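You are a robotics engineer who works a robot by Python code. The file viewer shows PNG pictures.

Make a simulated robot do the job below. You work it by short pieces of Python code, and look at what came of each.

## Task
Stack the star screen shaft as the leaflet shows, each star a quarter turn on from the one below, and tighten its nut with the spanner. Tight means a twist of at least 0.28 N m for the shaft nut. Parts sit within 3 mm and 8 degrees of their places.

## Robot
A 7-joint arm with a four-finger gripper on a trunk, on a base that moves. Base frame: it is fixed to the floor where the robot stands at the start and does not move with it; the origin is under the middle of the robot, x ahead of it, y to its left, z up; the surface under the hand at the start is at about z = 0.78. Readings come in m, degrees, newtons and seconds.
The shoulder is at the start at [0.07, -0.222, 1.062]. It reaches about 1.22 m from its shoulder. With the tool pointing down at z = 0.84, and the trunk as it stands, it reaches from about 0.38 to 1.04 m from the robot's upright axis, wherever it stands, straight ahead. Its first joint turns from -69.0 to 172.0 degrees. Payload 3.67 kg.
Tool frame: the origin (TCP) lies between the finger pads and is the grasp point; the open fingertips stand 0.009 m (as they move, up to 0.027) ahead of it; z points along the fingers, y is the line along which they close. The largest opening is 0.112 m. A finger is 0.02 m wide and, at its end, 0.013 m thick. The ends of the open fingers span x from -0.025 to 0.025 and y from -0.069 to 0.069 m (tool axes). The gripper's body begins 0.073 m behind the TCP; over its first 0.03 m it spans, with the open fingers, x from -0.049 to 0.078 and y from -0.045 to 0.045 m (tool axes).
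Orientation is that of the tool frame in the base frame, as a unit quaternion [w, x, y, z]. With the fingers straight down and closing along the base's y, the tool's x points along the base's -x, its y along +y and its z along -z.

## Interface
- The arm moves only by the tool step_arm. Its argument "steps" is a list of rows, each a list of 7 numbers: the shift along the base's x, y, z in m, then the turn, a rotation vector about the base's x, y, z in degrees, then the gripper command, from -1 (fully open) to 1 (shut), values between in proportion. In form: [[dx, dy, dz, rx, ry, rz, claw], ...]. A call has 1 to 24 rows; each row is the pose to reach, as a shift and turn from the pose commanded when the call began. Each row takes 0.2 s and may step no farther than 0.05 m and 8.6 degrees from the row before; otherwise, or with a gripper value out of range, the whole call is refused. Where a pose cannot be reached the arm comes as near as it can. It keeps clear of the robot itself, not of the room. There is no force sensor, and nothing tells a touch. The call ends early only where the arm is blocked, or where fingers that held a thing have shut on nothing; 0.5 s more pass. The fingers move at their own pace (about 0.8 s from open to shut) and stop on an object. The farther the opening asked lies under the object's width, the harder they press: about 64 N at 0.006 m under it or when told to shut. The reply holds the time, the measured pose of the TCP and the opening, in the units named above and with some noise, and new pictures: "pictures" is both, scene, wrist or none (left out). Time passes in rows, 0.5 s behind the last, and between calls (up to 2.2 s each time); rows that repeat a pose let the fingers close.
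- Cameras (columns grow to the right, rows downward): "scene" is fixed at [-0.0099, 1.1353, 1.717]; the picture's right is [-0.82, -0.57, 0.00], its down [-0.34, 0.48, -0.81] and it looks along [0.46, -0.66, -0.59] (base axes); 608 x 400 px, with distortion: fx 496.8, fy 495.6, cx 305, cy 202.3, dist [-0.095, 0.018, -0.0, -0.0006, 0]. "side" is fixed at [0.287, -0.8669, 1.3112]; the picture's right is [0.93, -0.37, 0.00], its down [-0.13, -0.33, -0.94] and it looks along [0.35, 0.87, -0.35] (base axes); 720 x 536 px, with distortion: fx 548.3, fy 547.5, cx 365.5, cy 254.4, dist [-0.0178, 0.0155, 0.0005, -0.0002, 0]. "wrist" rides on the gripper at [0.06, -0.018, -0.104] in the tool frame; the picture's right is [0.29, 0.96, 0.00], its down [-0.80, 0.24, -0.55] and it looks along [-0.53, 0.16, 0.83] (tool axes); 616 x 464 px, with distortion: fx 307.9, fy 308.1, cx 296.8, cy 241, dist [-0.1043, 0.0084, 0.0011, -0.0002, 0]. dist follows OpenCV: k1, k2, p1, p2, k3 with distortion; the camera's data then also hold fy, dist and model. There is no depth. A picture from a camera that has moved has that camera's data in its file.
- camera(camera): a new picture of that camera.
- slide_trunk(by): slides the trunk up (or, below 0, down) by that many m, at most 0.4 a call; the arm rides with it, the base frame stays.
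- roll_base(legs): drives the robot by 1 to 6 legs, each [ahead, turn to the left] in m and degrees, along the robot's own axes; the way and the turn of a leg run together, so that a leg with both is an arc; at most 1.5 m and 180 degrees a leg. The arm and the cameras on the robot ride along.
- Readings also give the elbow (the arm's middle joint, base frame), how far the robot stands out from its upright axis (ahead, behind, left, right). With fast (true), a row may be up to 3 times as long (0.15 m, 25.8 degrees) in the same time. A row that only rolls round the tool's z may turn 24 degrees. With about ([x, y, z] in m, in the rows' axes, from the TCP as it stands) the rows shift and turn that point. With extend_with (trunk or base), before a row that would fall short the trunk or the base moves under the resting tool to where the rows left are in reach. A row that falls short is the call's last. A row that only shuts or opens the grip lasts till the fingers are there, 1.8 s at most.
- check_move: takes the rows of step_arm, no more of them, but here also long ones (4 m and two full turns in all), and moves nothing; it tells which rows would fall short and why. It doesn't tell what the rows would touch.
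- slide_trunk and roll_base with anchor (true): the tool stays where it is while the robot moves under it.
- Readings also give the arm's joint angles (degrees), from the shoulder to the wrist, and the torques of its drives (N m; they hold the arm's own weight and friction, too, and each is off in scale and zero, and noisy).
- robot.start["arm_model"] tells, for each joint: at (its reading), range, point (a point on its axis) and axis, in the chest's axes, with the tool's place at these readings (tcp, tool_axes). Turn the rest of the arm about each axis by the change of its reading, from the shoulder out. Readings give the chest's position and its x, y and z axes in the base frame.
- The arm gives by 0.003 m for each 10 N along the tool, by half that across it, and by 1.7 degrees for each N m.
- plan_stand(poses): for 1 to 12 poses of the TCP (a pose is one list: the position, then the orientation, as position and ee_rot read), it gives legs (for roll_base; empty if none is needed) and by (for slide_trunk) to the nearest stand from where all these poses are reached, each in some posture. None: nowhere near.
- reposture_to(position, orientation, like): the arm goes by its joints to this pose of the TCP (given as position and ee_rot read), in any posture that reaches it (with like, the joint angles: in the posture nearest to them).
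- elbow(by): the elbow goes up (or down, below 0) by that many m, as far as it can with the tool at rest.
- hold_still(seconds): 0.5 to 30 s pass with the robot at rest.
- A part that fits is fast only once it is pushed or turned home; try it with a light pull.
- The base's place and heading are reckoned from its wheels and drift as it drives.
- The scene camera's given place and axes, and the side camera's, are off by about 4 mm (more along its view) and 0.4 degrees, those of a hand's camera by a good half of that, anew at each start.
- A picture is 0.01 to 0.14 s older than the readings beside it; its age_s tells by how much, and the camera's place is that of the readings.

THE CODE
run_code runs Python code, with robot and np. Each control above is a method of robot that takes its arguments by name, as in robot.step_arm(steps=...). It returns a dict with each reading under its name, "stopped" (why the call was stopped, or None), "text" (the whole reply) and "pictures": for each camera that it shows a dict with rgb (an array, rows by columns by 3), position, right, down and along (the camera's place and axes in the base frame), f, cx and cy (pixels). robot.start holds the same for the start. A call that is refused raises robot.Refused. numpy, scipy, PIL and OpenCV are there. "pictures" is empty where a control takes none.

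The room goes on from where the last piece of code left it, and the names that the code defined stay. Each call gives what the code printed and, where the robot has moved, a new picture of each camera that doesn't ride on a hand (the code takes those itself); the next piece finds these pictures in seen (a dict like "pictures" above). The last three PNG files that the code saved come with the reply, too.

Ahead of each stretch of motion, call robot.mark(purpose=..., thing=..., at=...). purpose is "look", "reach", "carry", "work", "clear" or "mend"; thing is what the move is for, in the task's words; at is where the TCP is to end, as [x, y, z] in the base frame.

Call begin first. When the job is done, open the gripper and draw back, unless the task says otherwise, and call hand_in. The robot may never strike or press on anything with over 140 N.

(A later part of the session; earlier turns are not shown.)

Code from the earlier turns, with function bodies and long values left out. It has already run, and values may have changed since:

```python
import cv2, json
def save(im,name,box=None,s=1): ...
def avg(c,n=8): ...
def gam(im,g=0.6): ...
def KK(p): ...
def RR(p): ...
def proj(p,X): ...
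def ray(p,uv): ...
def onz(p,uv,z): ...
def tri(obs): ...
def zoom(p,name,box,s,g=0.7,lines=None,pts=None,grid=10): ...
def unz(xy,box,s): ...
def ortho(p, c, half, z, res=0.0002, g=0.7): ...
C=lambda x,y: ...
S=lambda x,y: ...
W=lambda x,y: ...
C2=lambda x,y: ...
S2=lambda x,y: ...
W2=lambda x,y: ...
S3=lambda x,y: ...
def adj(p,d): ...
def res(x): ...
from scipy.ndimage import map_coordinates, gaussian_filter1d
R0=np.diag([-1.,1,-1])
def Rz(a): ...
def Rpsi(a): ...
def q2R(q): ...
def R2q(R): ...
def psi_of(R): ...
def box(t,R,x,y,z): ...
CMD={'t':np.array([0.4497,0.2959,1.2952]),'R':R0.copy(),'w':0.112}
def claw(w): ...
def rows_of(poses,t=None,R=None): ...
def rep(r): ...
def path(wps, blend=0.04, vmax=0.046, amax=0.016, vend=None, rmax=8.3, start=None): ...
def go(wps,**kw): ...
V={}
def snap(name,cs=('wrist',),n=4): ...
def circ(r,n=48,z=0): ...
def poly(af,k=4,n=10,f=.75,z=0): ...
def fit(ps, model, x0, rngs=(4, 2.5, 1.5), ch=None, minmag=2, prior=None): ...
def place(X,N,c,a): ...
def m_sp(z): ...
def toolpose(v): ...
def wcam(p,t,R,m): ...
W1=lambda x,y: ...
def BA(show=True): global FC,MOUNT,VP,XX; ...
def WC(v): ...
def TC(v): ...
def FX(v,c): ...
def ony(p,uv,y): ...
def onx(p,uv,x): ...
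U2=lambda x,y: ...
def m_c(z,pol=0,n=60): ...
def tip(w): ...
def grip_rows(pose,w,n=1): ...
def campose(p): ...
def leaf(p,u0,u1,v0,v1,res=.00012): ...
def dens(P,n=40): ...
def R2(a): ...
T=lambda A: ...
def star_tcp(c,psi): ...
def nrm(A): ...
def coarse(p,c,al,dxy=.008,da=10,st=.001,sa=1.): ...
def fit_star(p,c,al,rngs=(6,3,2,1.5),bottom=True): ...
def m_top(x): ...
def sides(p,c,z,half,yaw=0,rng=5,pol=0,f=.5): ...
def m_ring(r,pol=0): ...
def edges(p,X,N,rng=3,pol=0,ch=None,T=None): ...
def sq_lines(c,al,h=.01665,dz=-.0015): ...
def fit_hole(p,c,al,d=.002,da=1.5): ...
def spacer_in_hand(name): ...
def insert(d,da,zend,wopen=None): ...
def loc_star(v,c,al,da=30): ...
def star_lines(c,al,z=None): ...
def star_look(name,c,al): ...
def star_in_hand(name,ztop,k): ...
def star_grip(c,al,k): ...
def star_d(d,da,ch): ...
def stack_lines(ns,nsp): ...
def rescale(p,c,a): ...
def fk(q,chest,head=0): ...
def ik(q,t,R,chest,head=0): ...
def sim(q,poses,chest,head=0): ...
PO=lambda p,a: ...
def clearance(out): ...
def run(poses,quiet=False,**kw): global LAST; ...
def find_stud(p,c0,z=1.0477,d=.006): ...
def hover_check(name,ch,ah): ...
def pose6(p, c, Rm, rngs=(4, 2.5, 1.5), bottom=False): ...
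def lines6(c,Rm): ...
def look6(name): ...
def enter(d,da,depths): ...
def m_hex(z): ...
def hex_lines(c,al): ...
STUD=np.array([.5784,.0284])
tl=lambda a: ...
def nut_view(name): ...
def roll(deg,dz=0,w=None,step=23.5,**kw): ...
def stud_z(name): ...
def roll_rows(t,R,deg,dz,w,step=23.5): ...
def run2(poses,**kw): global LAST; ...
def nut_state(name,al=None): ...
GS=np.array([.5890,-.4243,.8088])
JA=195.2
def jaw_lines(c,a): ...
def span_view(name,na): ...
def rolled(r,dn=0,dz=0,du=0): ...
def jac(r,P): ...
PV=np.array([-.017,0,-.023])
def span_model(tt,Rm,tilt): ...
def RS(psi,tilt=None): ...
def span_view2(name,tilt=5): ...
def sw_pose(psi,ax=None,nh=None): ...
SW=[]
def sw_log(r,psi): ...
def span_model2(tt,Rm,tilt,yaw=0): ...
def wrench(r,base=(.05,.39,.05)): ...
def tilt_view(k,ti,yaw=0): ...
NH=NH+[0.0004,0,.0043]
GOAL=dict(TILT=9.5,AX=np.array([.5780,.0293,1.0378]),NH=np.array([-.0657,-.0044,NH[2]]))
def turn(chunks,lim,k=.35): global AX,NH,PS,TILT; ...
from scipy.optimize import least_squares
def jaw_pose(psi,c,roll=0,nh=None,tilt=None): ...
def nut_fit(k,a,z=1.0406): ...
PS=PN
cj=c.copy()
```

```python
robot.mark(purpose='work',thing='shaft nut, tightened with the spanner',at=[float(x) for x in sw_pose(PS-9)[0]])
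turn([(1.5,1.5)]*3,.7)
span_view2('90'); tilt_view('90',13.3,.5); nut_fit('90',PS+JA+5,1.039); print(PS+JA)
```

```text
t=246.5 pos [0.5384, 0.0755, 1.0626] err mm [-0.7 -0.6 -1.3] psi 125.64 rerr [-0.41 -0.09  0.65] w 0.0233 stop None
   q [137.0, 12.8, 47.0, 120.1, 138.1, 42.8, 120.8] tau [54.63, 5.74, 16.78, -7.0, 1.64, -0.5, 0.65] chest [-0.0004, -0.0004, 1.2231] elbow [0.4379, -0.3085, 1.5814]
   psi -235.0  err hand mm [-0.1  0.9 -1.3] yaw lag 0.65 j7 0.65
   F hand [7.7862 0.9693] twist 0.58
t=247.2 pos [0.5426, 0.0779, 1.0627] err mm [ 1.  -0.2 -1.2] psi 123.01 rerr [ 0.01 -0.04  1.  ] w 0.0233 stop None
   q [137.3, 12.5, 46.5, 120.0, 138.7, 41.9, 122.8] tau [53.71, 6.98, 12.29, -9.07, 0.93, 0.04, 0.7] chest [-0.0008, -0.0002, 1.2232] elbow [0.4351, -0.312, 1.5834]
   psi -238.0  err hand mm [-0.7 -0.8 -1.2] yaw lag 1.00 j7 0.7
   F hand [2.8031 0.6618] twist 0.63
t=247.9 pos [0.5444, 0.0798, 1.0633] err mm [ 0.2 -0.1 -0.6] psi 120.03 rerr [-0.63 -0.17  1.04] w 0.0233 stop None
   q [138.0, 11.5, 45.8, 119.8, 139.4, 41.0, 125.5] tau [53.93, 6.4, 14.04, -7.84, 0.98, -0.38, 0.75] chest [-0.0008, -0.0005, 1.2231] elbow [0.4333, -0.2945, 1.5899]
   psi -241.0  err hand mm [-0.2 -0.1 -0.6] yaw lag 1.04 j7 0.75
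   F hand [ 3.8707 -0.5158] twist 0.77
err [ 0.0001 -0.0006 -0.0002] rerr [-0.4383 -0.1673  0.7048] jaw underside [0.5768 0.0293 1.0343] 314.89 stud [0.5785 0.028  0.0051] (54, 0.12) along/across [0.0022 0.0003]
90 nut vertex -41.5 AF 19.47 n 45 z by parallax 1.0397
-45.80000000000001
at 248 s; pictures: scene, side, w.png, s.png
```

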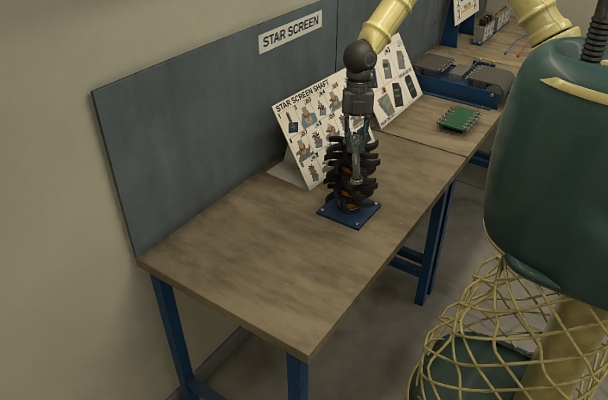

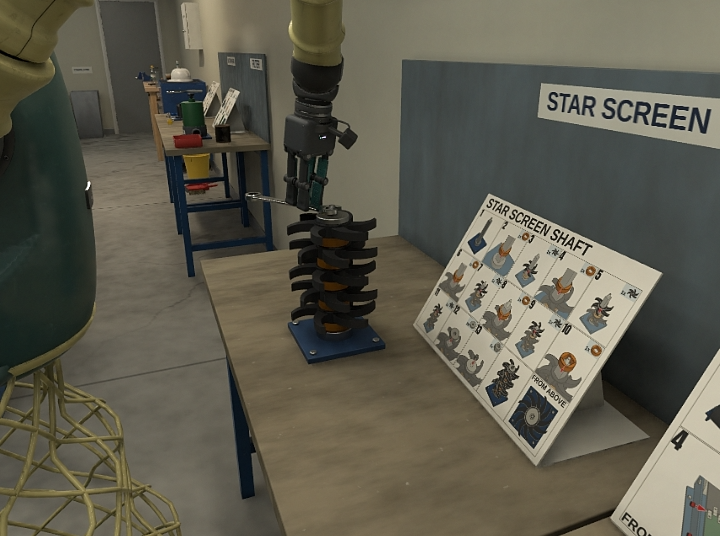

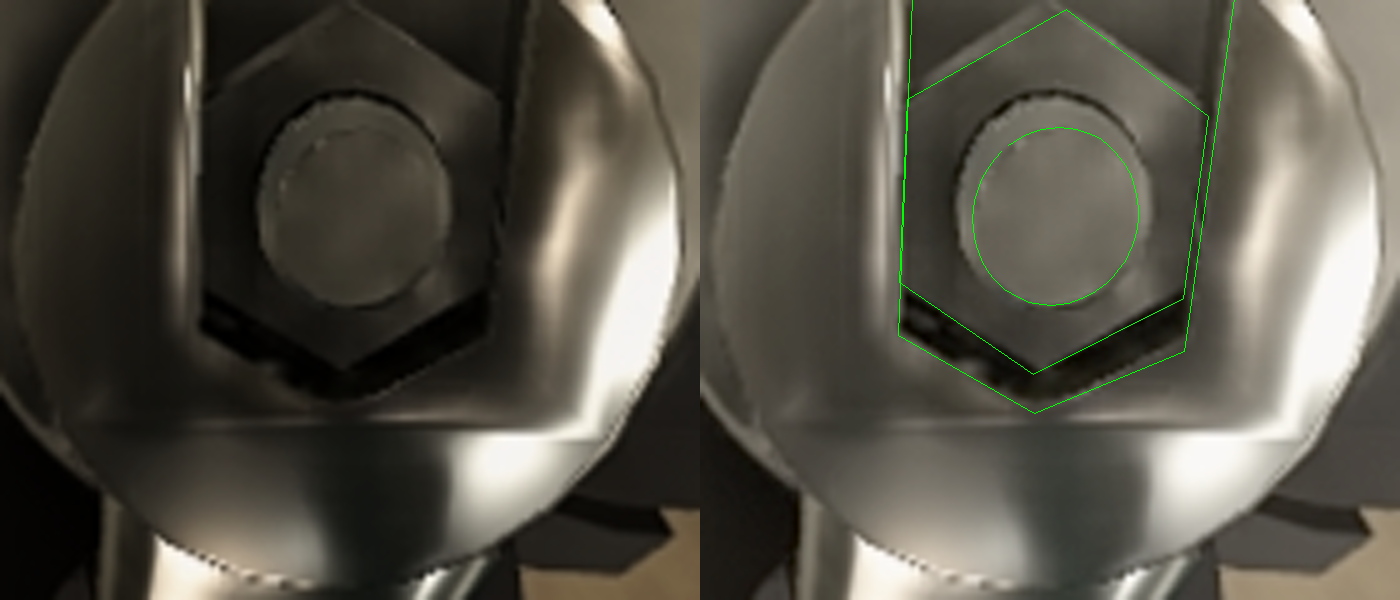

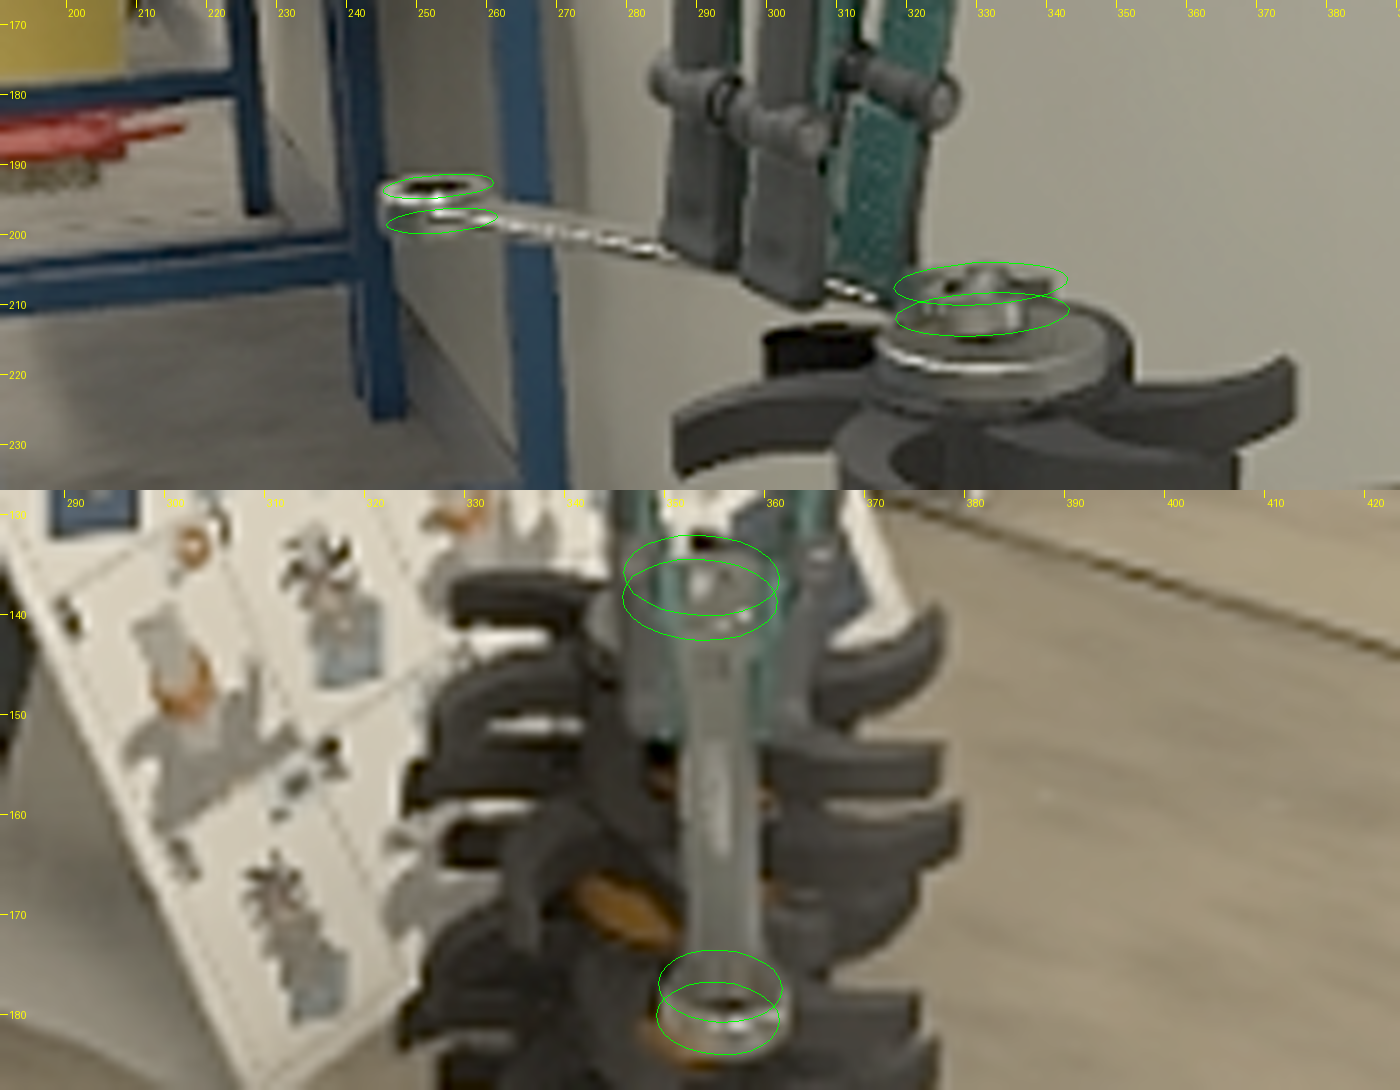

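```python
robot.mark(purpose='work',thing='shaft nut, tightened with the spanner',at=[float(x) for x in sw_pose(PS-3.5)[0]])
turn([(1.75,1.75)],.7)
span_view2('91'); tilt_view('91',13.5,.8); nut_fit('91',PS+JA+5,1.039); print(PS+JA)
print(GS)
```

```text
t=248.6 pos [0.5469, 0.0822, 1.0625] err mm [-0.5  0.3 -1.4] psi 116.20 rerr [-0.46 -0.16  0.7 ] w 0.0233 stop None
   q [138.5, 10.9, 45.2, 119.6, 140.2, 39.9, 128.3] tau [51.63, 7.54, 13.09, -9.48, 0.65, -0.39, 0.71] chest [0.0004, -0.0001, 1.2223] elbow [0.4325, -0.2956, 1.5929]
   psi -244.5  err hand mm [ 0.5  0.3 -1.4] yaw lag 0.70 j7 0.71
   F hand [ 2.4683 -1.5713] twist 0.79
err [-0.0001 -0.0006 -0.0009] rerr [-0.397  -0.1124  0.5446] jaw underside [0.5765 0.0293 1.0335] 311.23 stud [0.5786 0.0279 0.005 ] (54, 0.16) along/across [0.0024 0.0006]
91 nut vertex -45.0 AF 19.36 n 48 z by parallax 1.0393
-49.30000000000001
[ 0.589  -0.4243  0.8088]
at 249 s; pictures: scene, side, w.png, s.png
```

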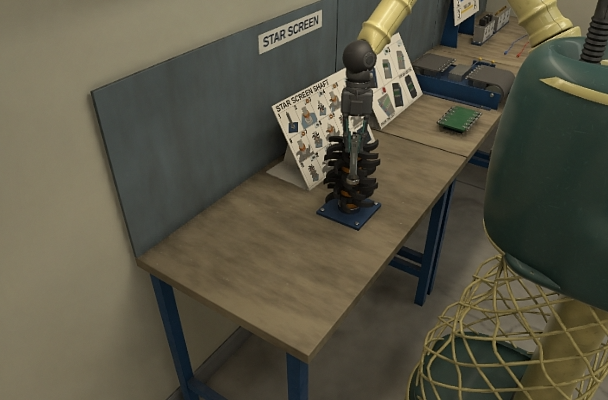

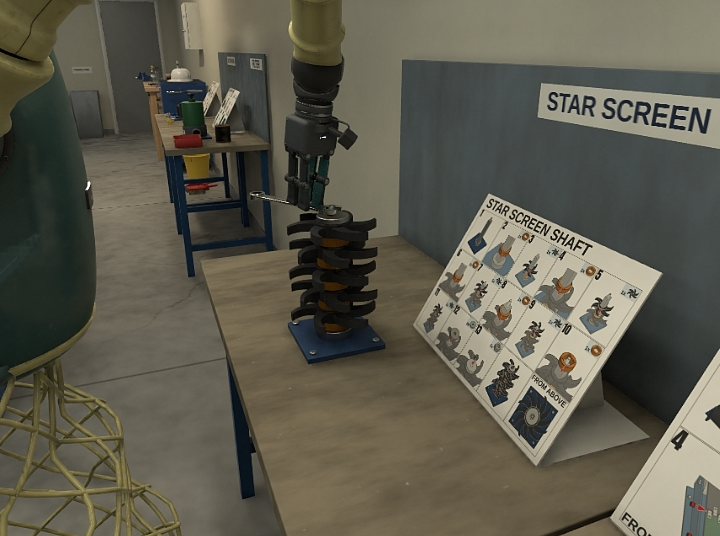

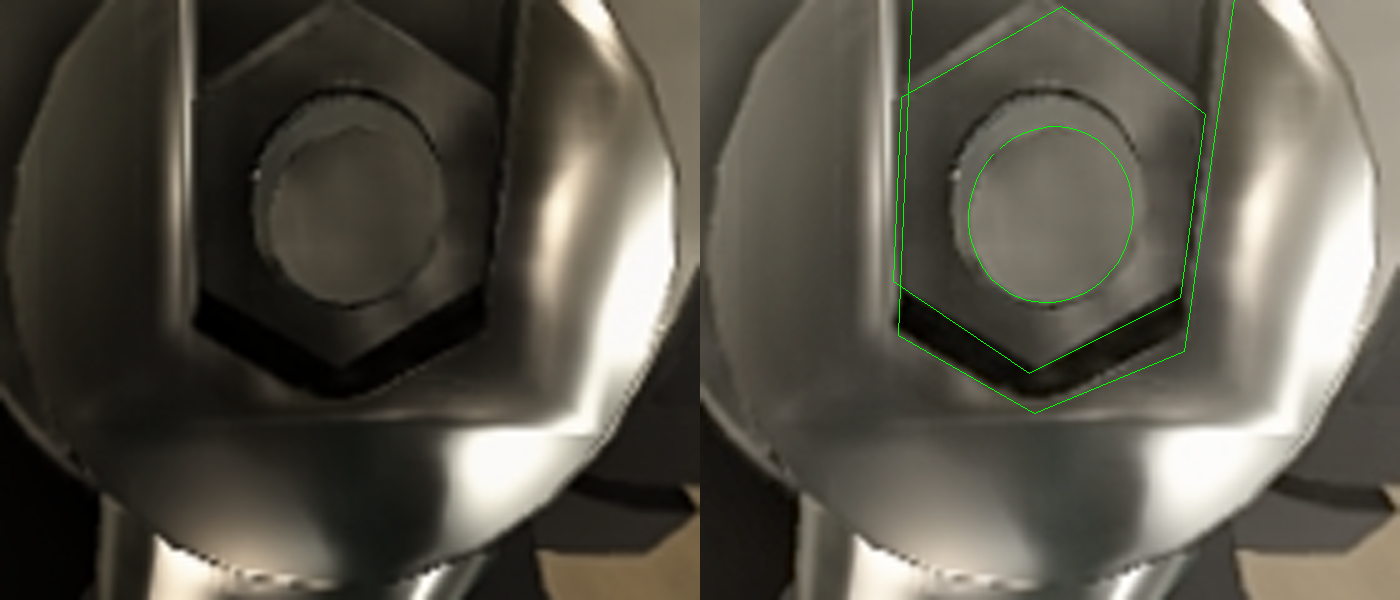

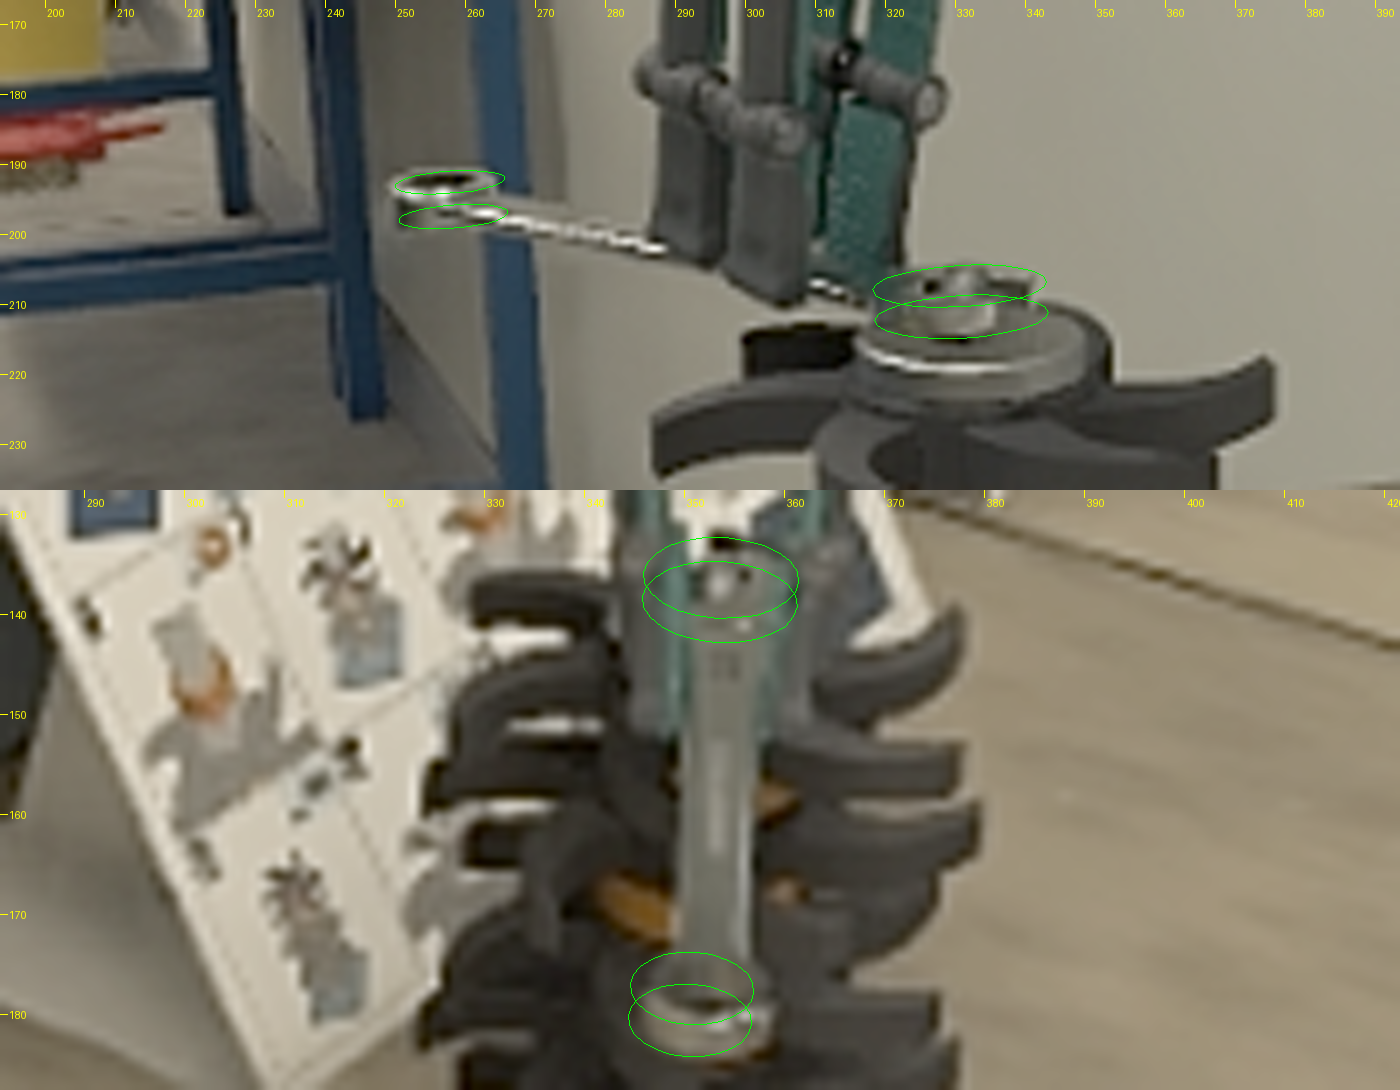

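```python
j7=np.array([s[3][6] for s in SW]); lag=np.array([s[2][2] for s in SW]); print('lag vs j7',np.polyfit(j7,lag,1),'inverse',1/np.polyfit(lag,j7,1)[0],np.corrcoef(j7,lag)[0,1])
def polar(k):
    p=WC(V[k]); xs,q=find_stud(p,STUD,d=.003); th=np.radians(np.arange(0,360,.1)); r=np.arange(.040,.082,.0003)
    X=np.stack([xs[0]+r[:,None]*np.cos(th),xs[1]+r[:,None]*np.sin(th),np.full((len(r),len(th)),1.017)],-1)
    uv=proj(p,X).astype(np.float32); return cv2.remap(gam(p,.6),uv[...,0],uv[...,1],cv2.INTER_CUBIC)
save(np.vstack([polar(k)[:,200:2400:2] for k in ('81','82','89','90','91')]),'a.png')
save(np.hstack([gam(WC(V[k]),.6) for k in ('81','91')]),'b.png')
```

```text
lag vs j7 [0.9434 0.0406] inverse 1.5807896635556453 0.7725031064578299
at 249 s; pictures: a.png, b.png
```

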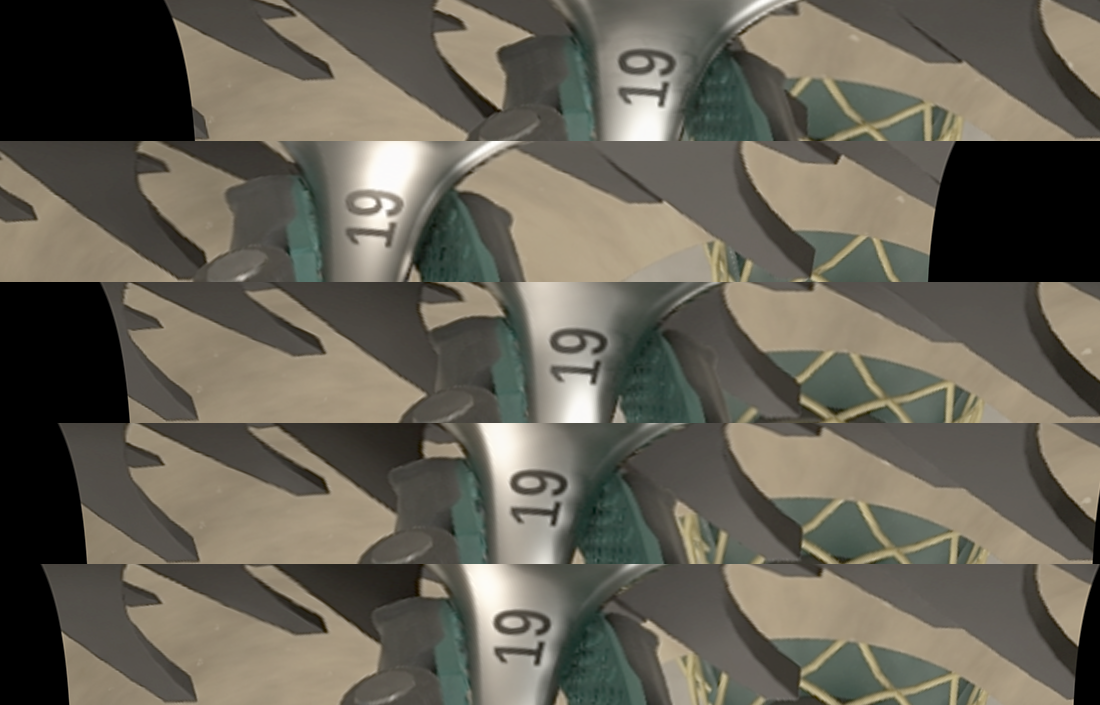

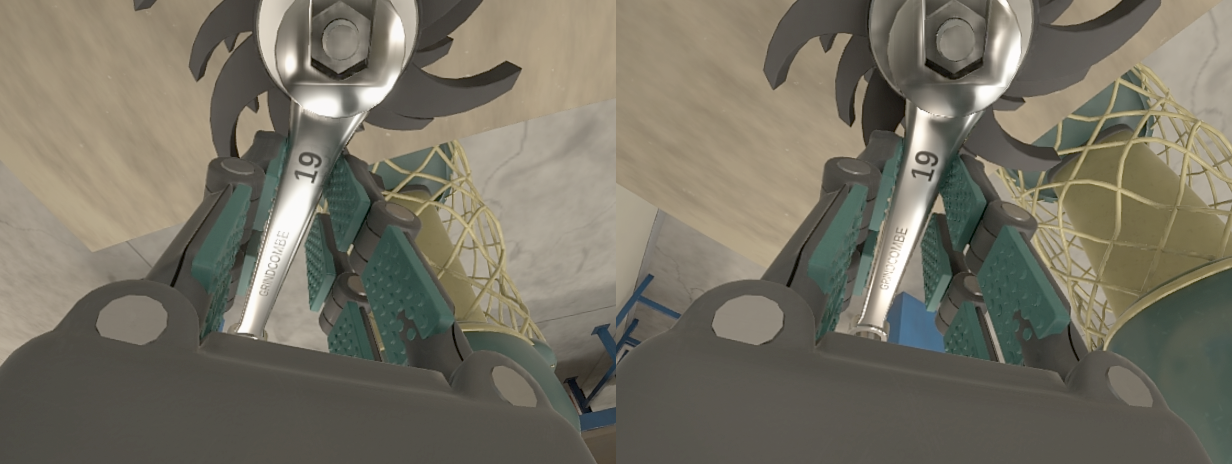

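```python
bx=(280,195,395,370)
a=[np.array(zoom(FX(V[k],'side'),None,bx,4,g=.6,grid=0)) for k in ('87','91')]
d=np.clip(128+(a[1].astype(float)-a[0])*2,0,255).astype(np.uint8)
save(np.hstack(a+[d]),'a.png')
# true hand yaw from the table's front edge
for k in ('80','81','82','88','89','90','91'):
    p=WC(V[k]); im=ortho(p,[.42,.1],.5,.7805,res=.002,g=.6)
    if k in('81','91'): save(im,'o%s.png'%k) if False else None
save(np.hstack([ortho(WC(V[k]),[.5,.15],.55,.7805,res=.0016,g=.6) for k in ('81','91')]),'b.png')
```

```text
at 249 s; pictures: a.png, b.png
```

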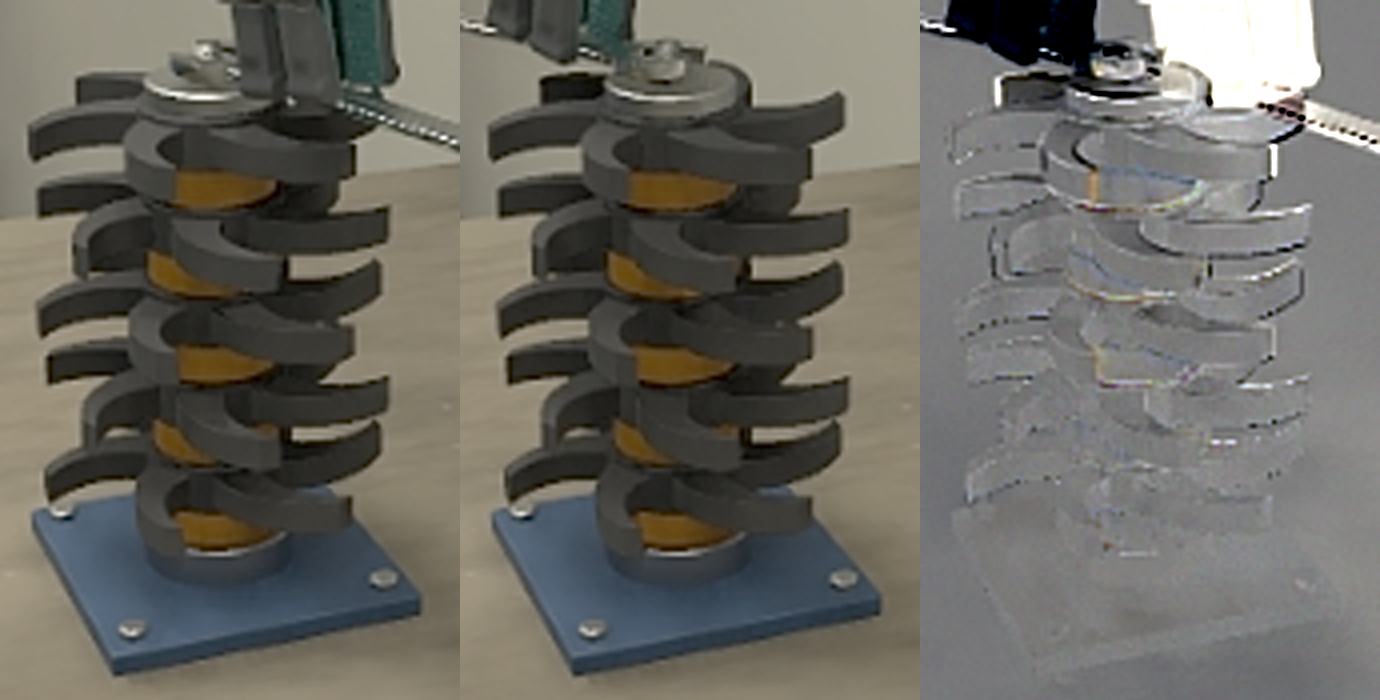

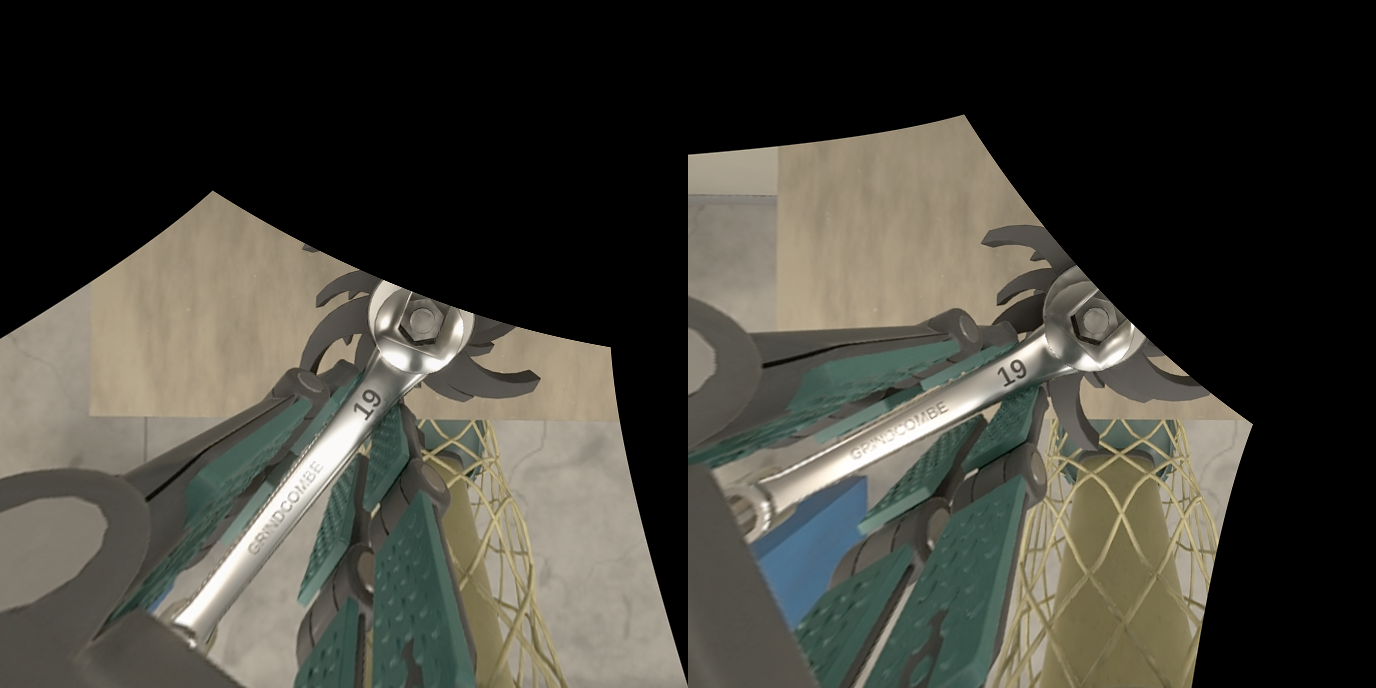

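```python
def shift(k0,k1,bx):
    A=FX(V[k0],'side')['rgb'].astype(float).mean(2); B=FX(V[k1],'side')['rgb'].astype(float).mean(2)
    A=cv2.GaussianBlur(A,(0,0),.8); B=cv2.GaussianBlur(B,(0,0),.8)
    yy,xx=np.mgrid[bx[1]:bx[3],bx[0]:bx[2]]; a=A[yy,xx].ravel()
    f=lambda x:map_coordinates(B,[yy+x[1],xx+x[0]],order=3).ravel()*x[2]+x[3]-a
    return least_squares(f,[0.01,0.01,1,0],diff_step=None,loss='soft_l1',f_scale=2).x[:2]
for k in ('82','83','84','86','87','88','89','90','91'):
    print(k,'top tip',shift('77',k,(360,228,374,242)),'spacer5 foot',shift('77',k,(326,242,344,251)),'star4 tip R',shift('77',k,(366,243,382,258)),'spacer4 foot',shift('77',k,(322,264,340,273)),'spacer3 foot',shift('77',k,(326,286,344,295)))
```

```text
82 top tip [-0.0337 -0.0295] spacer5 foot [ 0.8313 -0.0823] star4 tip R [-0.0401 -0.0209] spacer4 foot [0.0917 0.1457] spacer3 foot [ 0.1454 -0.0181]
83 top tip [-0.021  -0.0228] spacer5 foot [0.1337 0.0516] star4 tip R [-0.0378 -0.0115] spacer4 foot [-0.3519 -0.0159] spacer3 foot [-0.11   -0.0271]
84 top tip [ 0.0053 -0.0272] spacer5 foot [0.0697 0.004 ] star4 tip R [-0.0295  0.0192] spacer4 foot [-0.2957 -0.0472] spacer3 foot [ 0.5016 -0.0612]
86 top tip [-0.0035 -0.023 ] spacer5 foot [0.0983 0.0207] star4 tip R [-0.044  -0.0052] spacer4 foot [-0.1507 -0.0534] spacer3 foot [ 0.3933 -0.029 ]
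87 top tip [-0.1594  0.0241] spacer5 foot [-0.1077  0.0404] star4 tip R [-0.0525 -0.0372] spacer4 foot [0.0446 0.0447] spacer3 foot [ 0.5316 -0.0377]
88 top tip [-0.3322  0.4954] spacer5 foot [ 4.0679 -0.275 ] star4 tip R [-0.0516  0.2733] spacer4 foot [0.0872 0.2951] spacer3 foot [0.1135 0.1162]
89 top tip [-0.8352  1.092 ] spacer5 foot [2.48   0.1453] star4 tip R [-0.0835  0.5035] spacer4 foot [-0.0173  0.5375] spacer3 foot [0.2872 0.2075]
90 top tip [-0.9619  1.1188] spacer5 foot [2.063  0.2305] star4 tip R [-0.0935  0.5388] spacer4 foot [-0.2166  0.4833] spacer3 foot [0.3449 0.2049]
91 top tip [-1.0008  1.156 ] spacer5 foot [2.039  0.2025] star4 tip R [-0.0957  0.5324] spacer4 foot [-0.3294  0.4603] spacer3 foot [0.3482 0.2105]
at 249 s; pictures: none, as the robot has not moved
```

```python
robot.mark(purpose='work',thing='shaft nut, tightened with the spanner',at=[float(x) for x in sw_pose(PS-6)[0]])
turn([(2,2,2)],.7)
span_view2('92'); tilt_view('92',13.8,1.2); nut_fit('92',PS+JA+5,1.039); print(PS+JA)
```

```text
t=249.7 pos [0.5518, 0.0854, 1.0634] err mm [-1.3  0.7 -0.5] psi 110.70 rerr [-0.22  0.18  1.23] w 0.0233 stop None
   q [139.2, 10.0, 44.1, 119.4, 141.7, 38.3, 132.4] tau [54.17, 9.2, 12.28, -12.59, 0.2, -0.96, 0.95] chest [0.0004, -0.0001, 1.2222] elbow [0.4265, -0.2891, 1.5981]
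   psi -250.5  err hand mm [ 1.   1.  -0.5] yaw lag 1.23 j7 0.95
   F hand [ 1.104 -5.762] twist 1.31
err [-0.0008 -0.0003 -0.0007] rerr [-0.1446  0.1007  0.8632] jaw underside [0.5762 0.0301 1.0334] 305.54 stud [0.5785 0.0285 0.005 ] (55, 0.17) along/across [0.0027 0.001 ]
92 nut vertex -49.6 AF 19.36 n 43 z by parallax 1.0395
-55.30000000000001
at 250 s; pictures: scene, side, w.png, s.png
```

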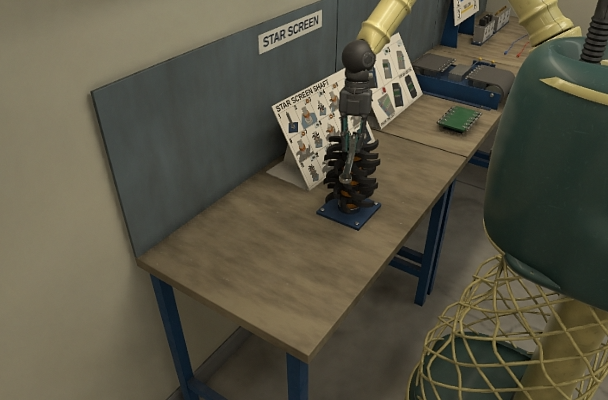

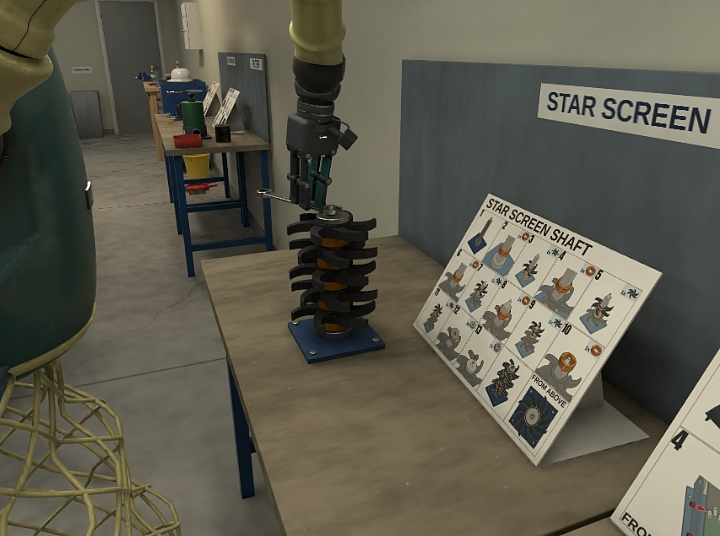

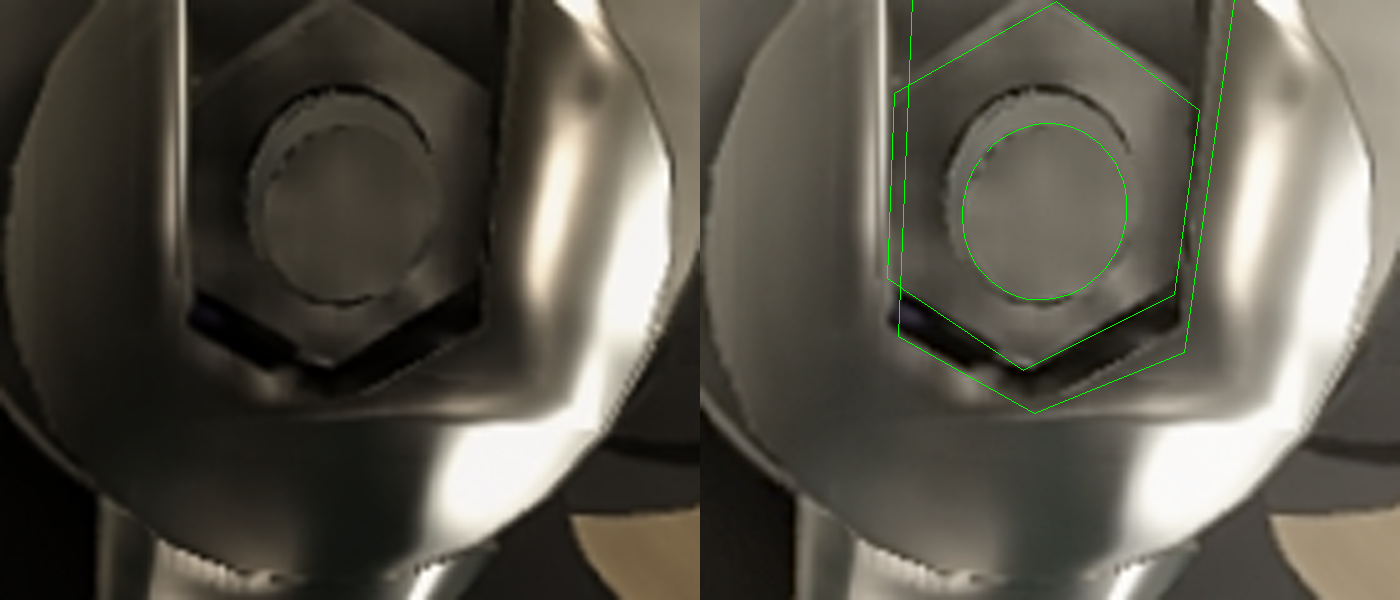

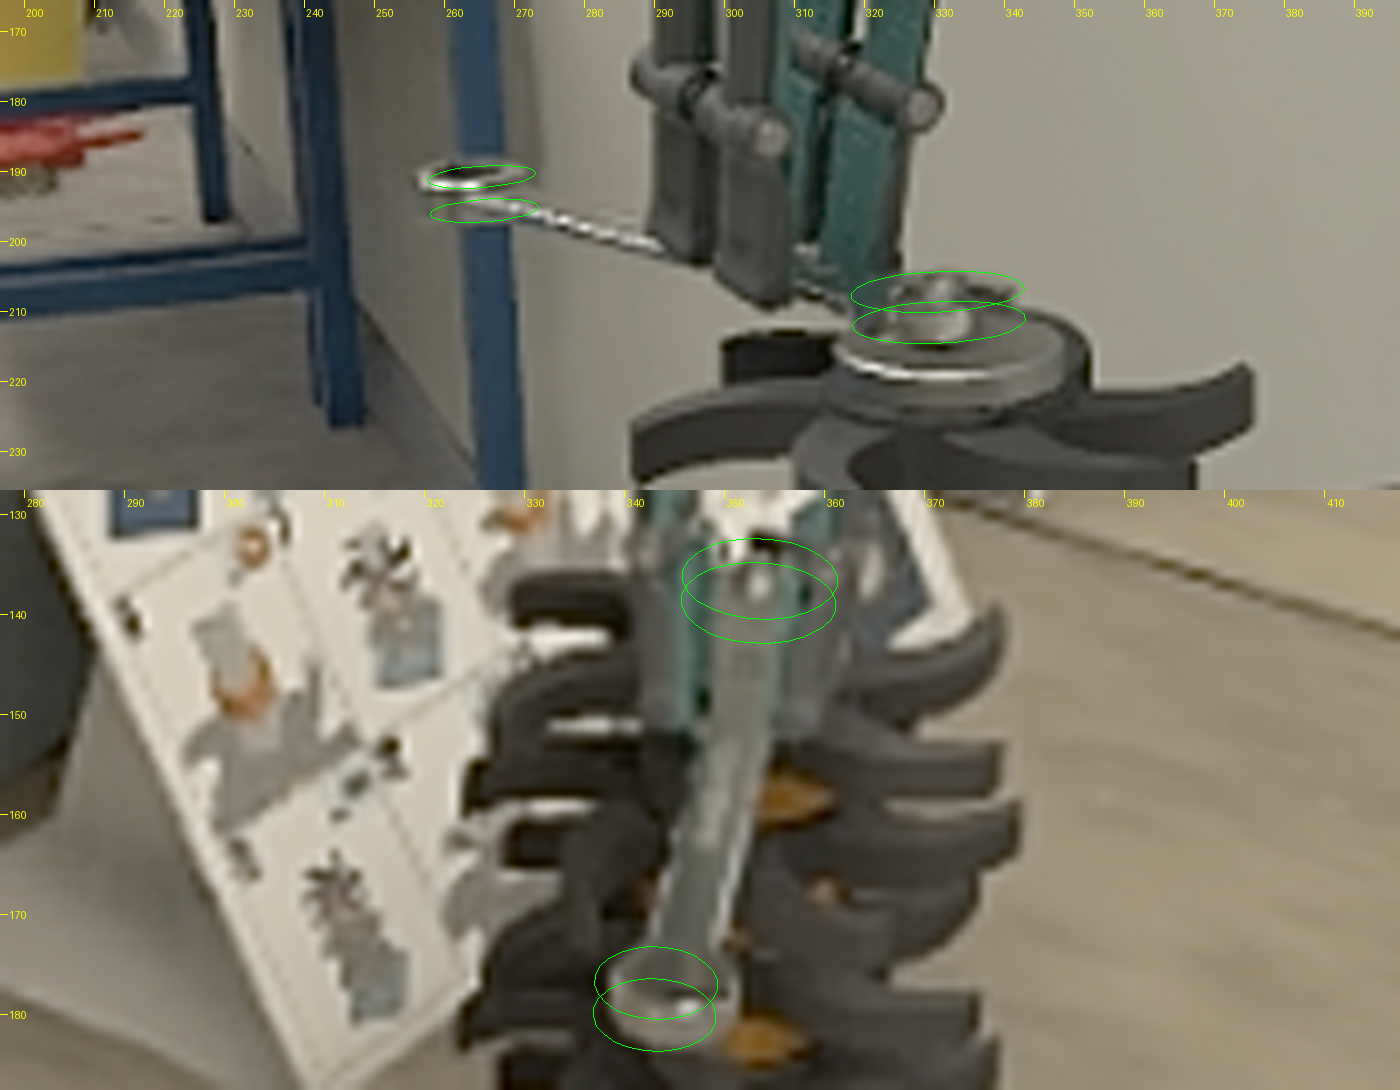

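```python
nh=NH+[0,-.0005,0]
e1=sw_pose(-248.6); e2=sw_pose(-246.9,nh=nh); e3=sw_pose(-246.7,nh=nh); e3=(e3[0]+[0,0,.001],e3[1],0.)
Rend=RS(-182.6,4.); Pw=GS+Rz(-181.5)@PV; Pw[2]=.7863; Tend=Pw-Rend@R0.T@PV; print(Tend)
st=dict(t=e3[0],R=e3[1],w=0.)
ps=[e1,e2,e3]+path([(e3[0]+[0,0,.052],e3[1],None),((.568,-.17,1.116),RS(-208,11),None),(Tend+[0,0,.13],RS(-182.6,6),None),(Tend+[0,0,.055],Rend,None)],blend=[.024,.07,.04,.04],amax=.012,start=st)
print(len(ps)); 
for t,R,w in ps:
    L=np.vstack(span_model2(t,R,13.8,1.2)); print(np.round(t,3),np.round(L[L[:,2].argmin()],3))
```

```text
[ 0.5907 -0.424   0.8104]
22
[0.551 0.084 1.064] [0.49  0.23  1.027]
[0.549 0.083 1.064] [0.484 0.228 1.027]
[0.549 0.083 1.065] [0.483 0.227 1.028]
[0.549 0.083 1.071] [0.483 0.227 1.034]
[0.549 0.083 1.089] [0.483 0.227 1.052]
[0.55  0.073 1.114] [0.481 0.217 1.076]
[0.553 0.035 1.117] [0.469 0.17  1.08 ]
[ 0.556 -0.009  1.117] [0.457 0.115 1.079]
[ 0.559 -0.054  1.116] [0.446 0.058 1.079]
[ 0.563 -0.098  1.116] [ 0.437 -0.     1.079]
[ 0.566 -0.142  1.112] [ 0.43  -0.06   1.075]
[ 0.569 -0.184  1.1  ] [ 0.426 -0.117  1.062]
[ 0.573 -0.223  1.079] [ 0.426 -0.165  1.039]
[ 0.576 -0.259  1.054] [ 0.426 -0.211  1.012]
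[ 0.579 -0.296  1.029] [ 0.427 -0.257  0.985]
[ 0.582 -0.332  1.004] [ 0.429 -0.303  0.958]
[ 0.586 -0.369  0.979] [ 0.431 -0.35   0.931]
[ 0.589 -0.404  0.952] [ 0.434 -0.395  0.903]
[ 0.591 -0.423  0.918] [ 0.436 -0.419  0.866]
[ 0.591 -0.424  0.889] [ 0.437 -0.421  0.835]
[ 0.591 -0.424  0.872] [ 0.437 -0.421  0.816]
[ 0.591 -0.424  0.865] [ 0.438 -0.421  0.809]
at 250 s; pictures: none, as the robot has not moved
```

```python
robot.mark(purpose='carry',thing='spanner, back to its place on the bench',at=[float(x) for x in Tend])
run(ps)
v=snap('93',('wrist','side','scene'),6); tilt_view('93',13.8,1.2); save(gam(WC(v),.7),'w.png')
```

```text
t=254.6 pos [0.5899, -0.4235, 0.8661] err mm [-0.8  0.5  0.7] psi 177.48 rerr [ 0.13 -0.45  0.07] w 0.0233 stop None
   q [128.6, 61.6, 24.3, 117.0, 96.2, 57.7, 44.8] tau [45.63, -15.45, 17.11, 0.02, 0.25, 0.36, 0.02] chest [0.0006, -0.001, 1.2229] elbow [0.2961, -0.67, 1.359]
at 255 s; pictures: scene, side, s.png, w.png
```

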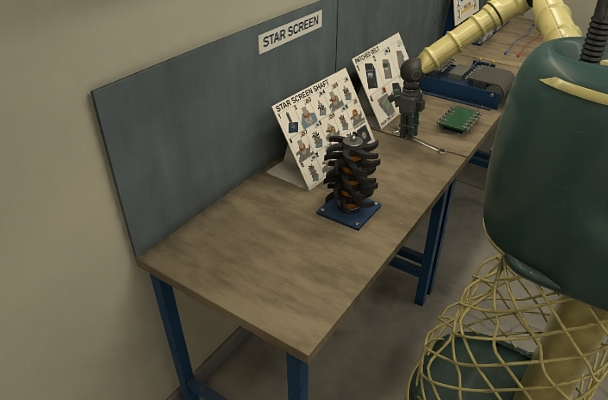

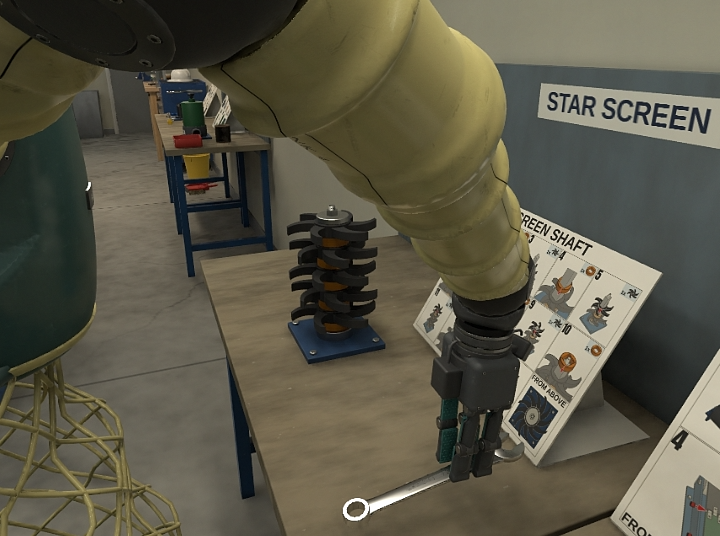

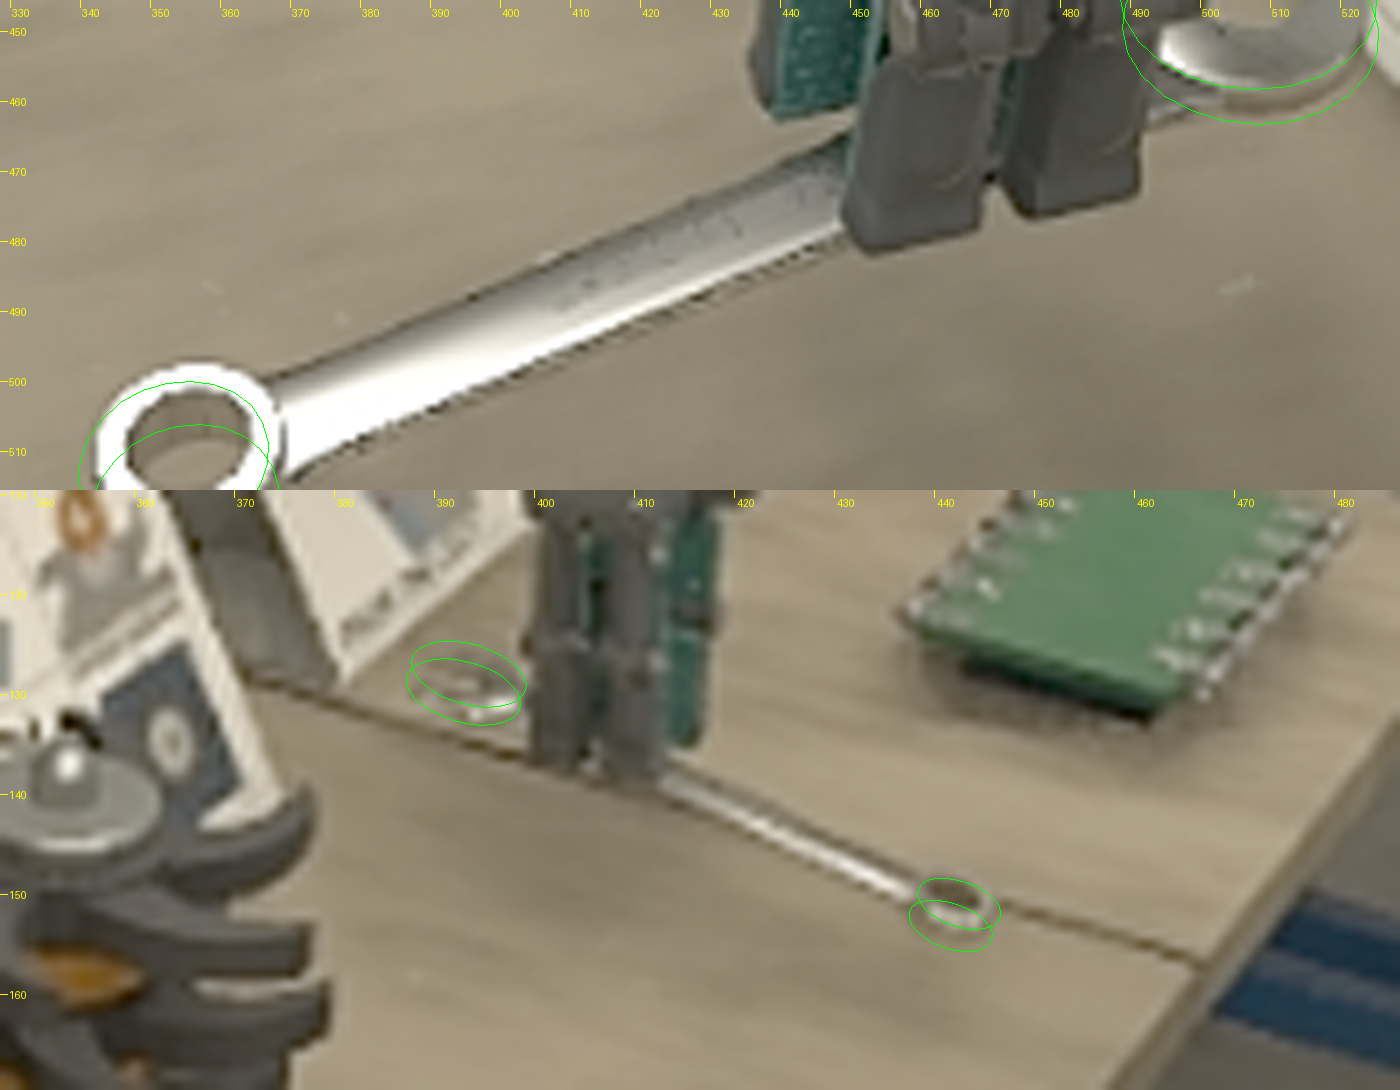

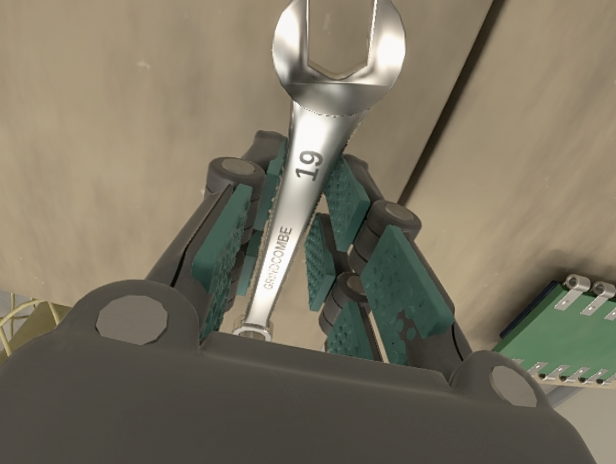

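```python
robot.mark(purpose='carry',thing='spanner, back to its place on the bench',at=[float(x) for x in Tend])
go([(Tend,None,None)],amax=.010,vend=.004)
robot.mark(purpose='clear',thing='spanner',at=[.56,-.424,1.0])
st=dict(t=Tend,R=Rend,w=.04)
ps=[(Tend,Rend,.04)]+path([(Tend+[0,0,.06],None,.07),((.56,-.424,1.0),-181.5,.112)],start=st)
run(ps)
v=snap('94',('wrist','side','scene'),8)
save(gam(WC(v),.7),'w.png')
bx=(275,190,400,370)
save(np.hstack([zoom(FX(v,'side'),None,bx,5,g=.6,grid=0),zoom(FX(v,'side'),None,bx,5,g=.6,grid=0,lines=stack_lines(5,5))]),'a.png')
s0=robot.start['pictures']; print(s0.keys())
k0=[k for k in V if 'side' in V[k] and 'scene' in V[k]][0]; print(k0)
P0_={c:(s0[c] if c in s0 else V[k0][c]) for c in ('side','scene')}
save(np.hstack([gam(P0_['side'],.7),gam(v['side'],.7)]),'b.png')
```

```text
7 rows
t=256.3 pos [0.5914, -0.4247, 0.8081] err mm [ 0.7 -0.7 -2.3] psi 177.59 rerr [ 0.14 -0.1   0.19] w 0.0226 stop None
   q [121.7, 59.1, 24.4, 114.3, 93.9, 52.1, 45.9] tau [47.56, -12.22, 15.22, -0.53, 0.4, 0.41, -0.18] chest [0.0004, -0.0009, 1.2229] elbow [0.326, -0.6602, 1.3419]
t=258.7 pos [0.5603, -0.4243, 0.9997] err mm [ 0.3 -0.3 -0.3] psi 178.51 rerr [ 0.22 -0.35  0.01] w 0.1099 stop None
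   q [148.1, 70.1, 22.6, 124.7, 98.1, 71.5, 44.1] tau [35.45, -22.86, 17.98, -1.99, 0.18, 0.4, 0.17] chest [0.0001, -0.0009, 1.2233] elbow [0.1964, -0.7063, 1.3693]
dict_keys(['scene', 'wrist', 'side'])
0
at 259 s; pictures: scene, side, w.png, a.png, b.png
```

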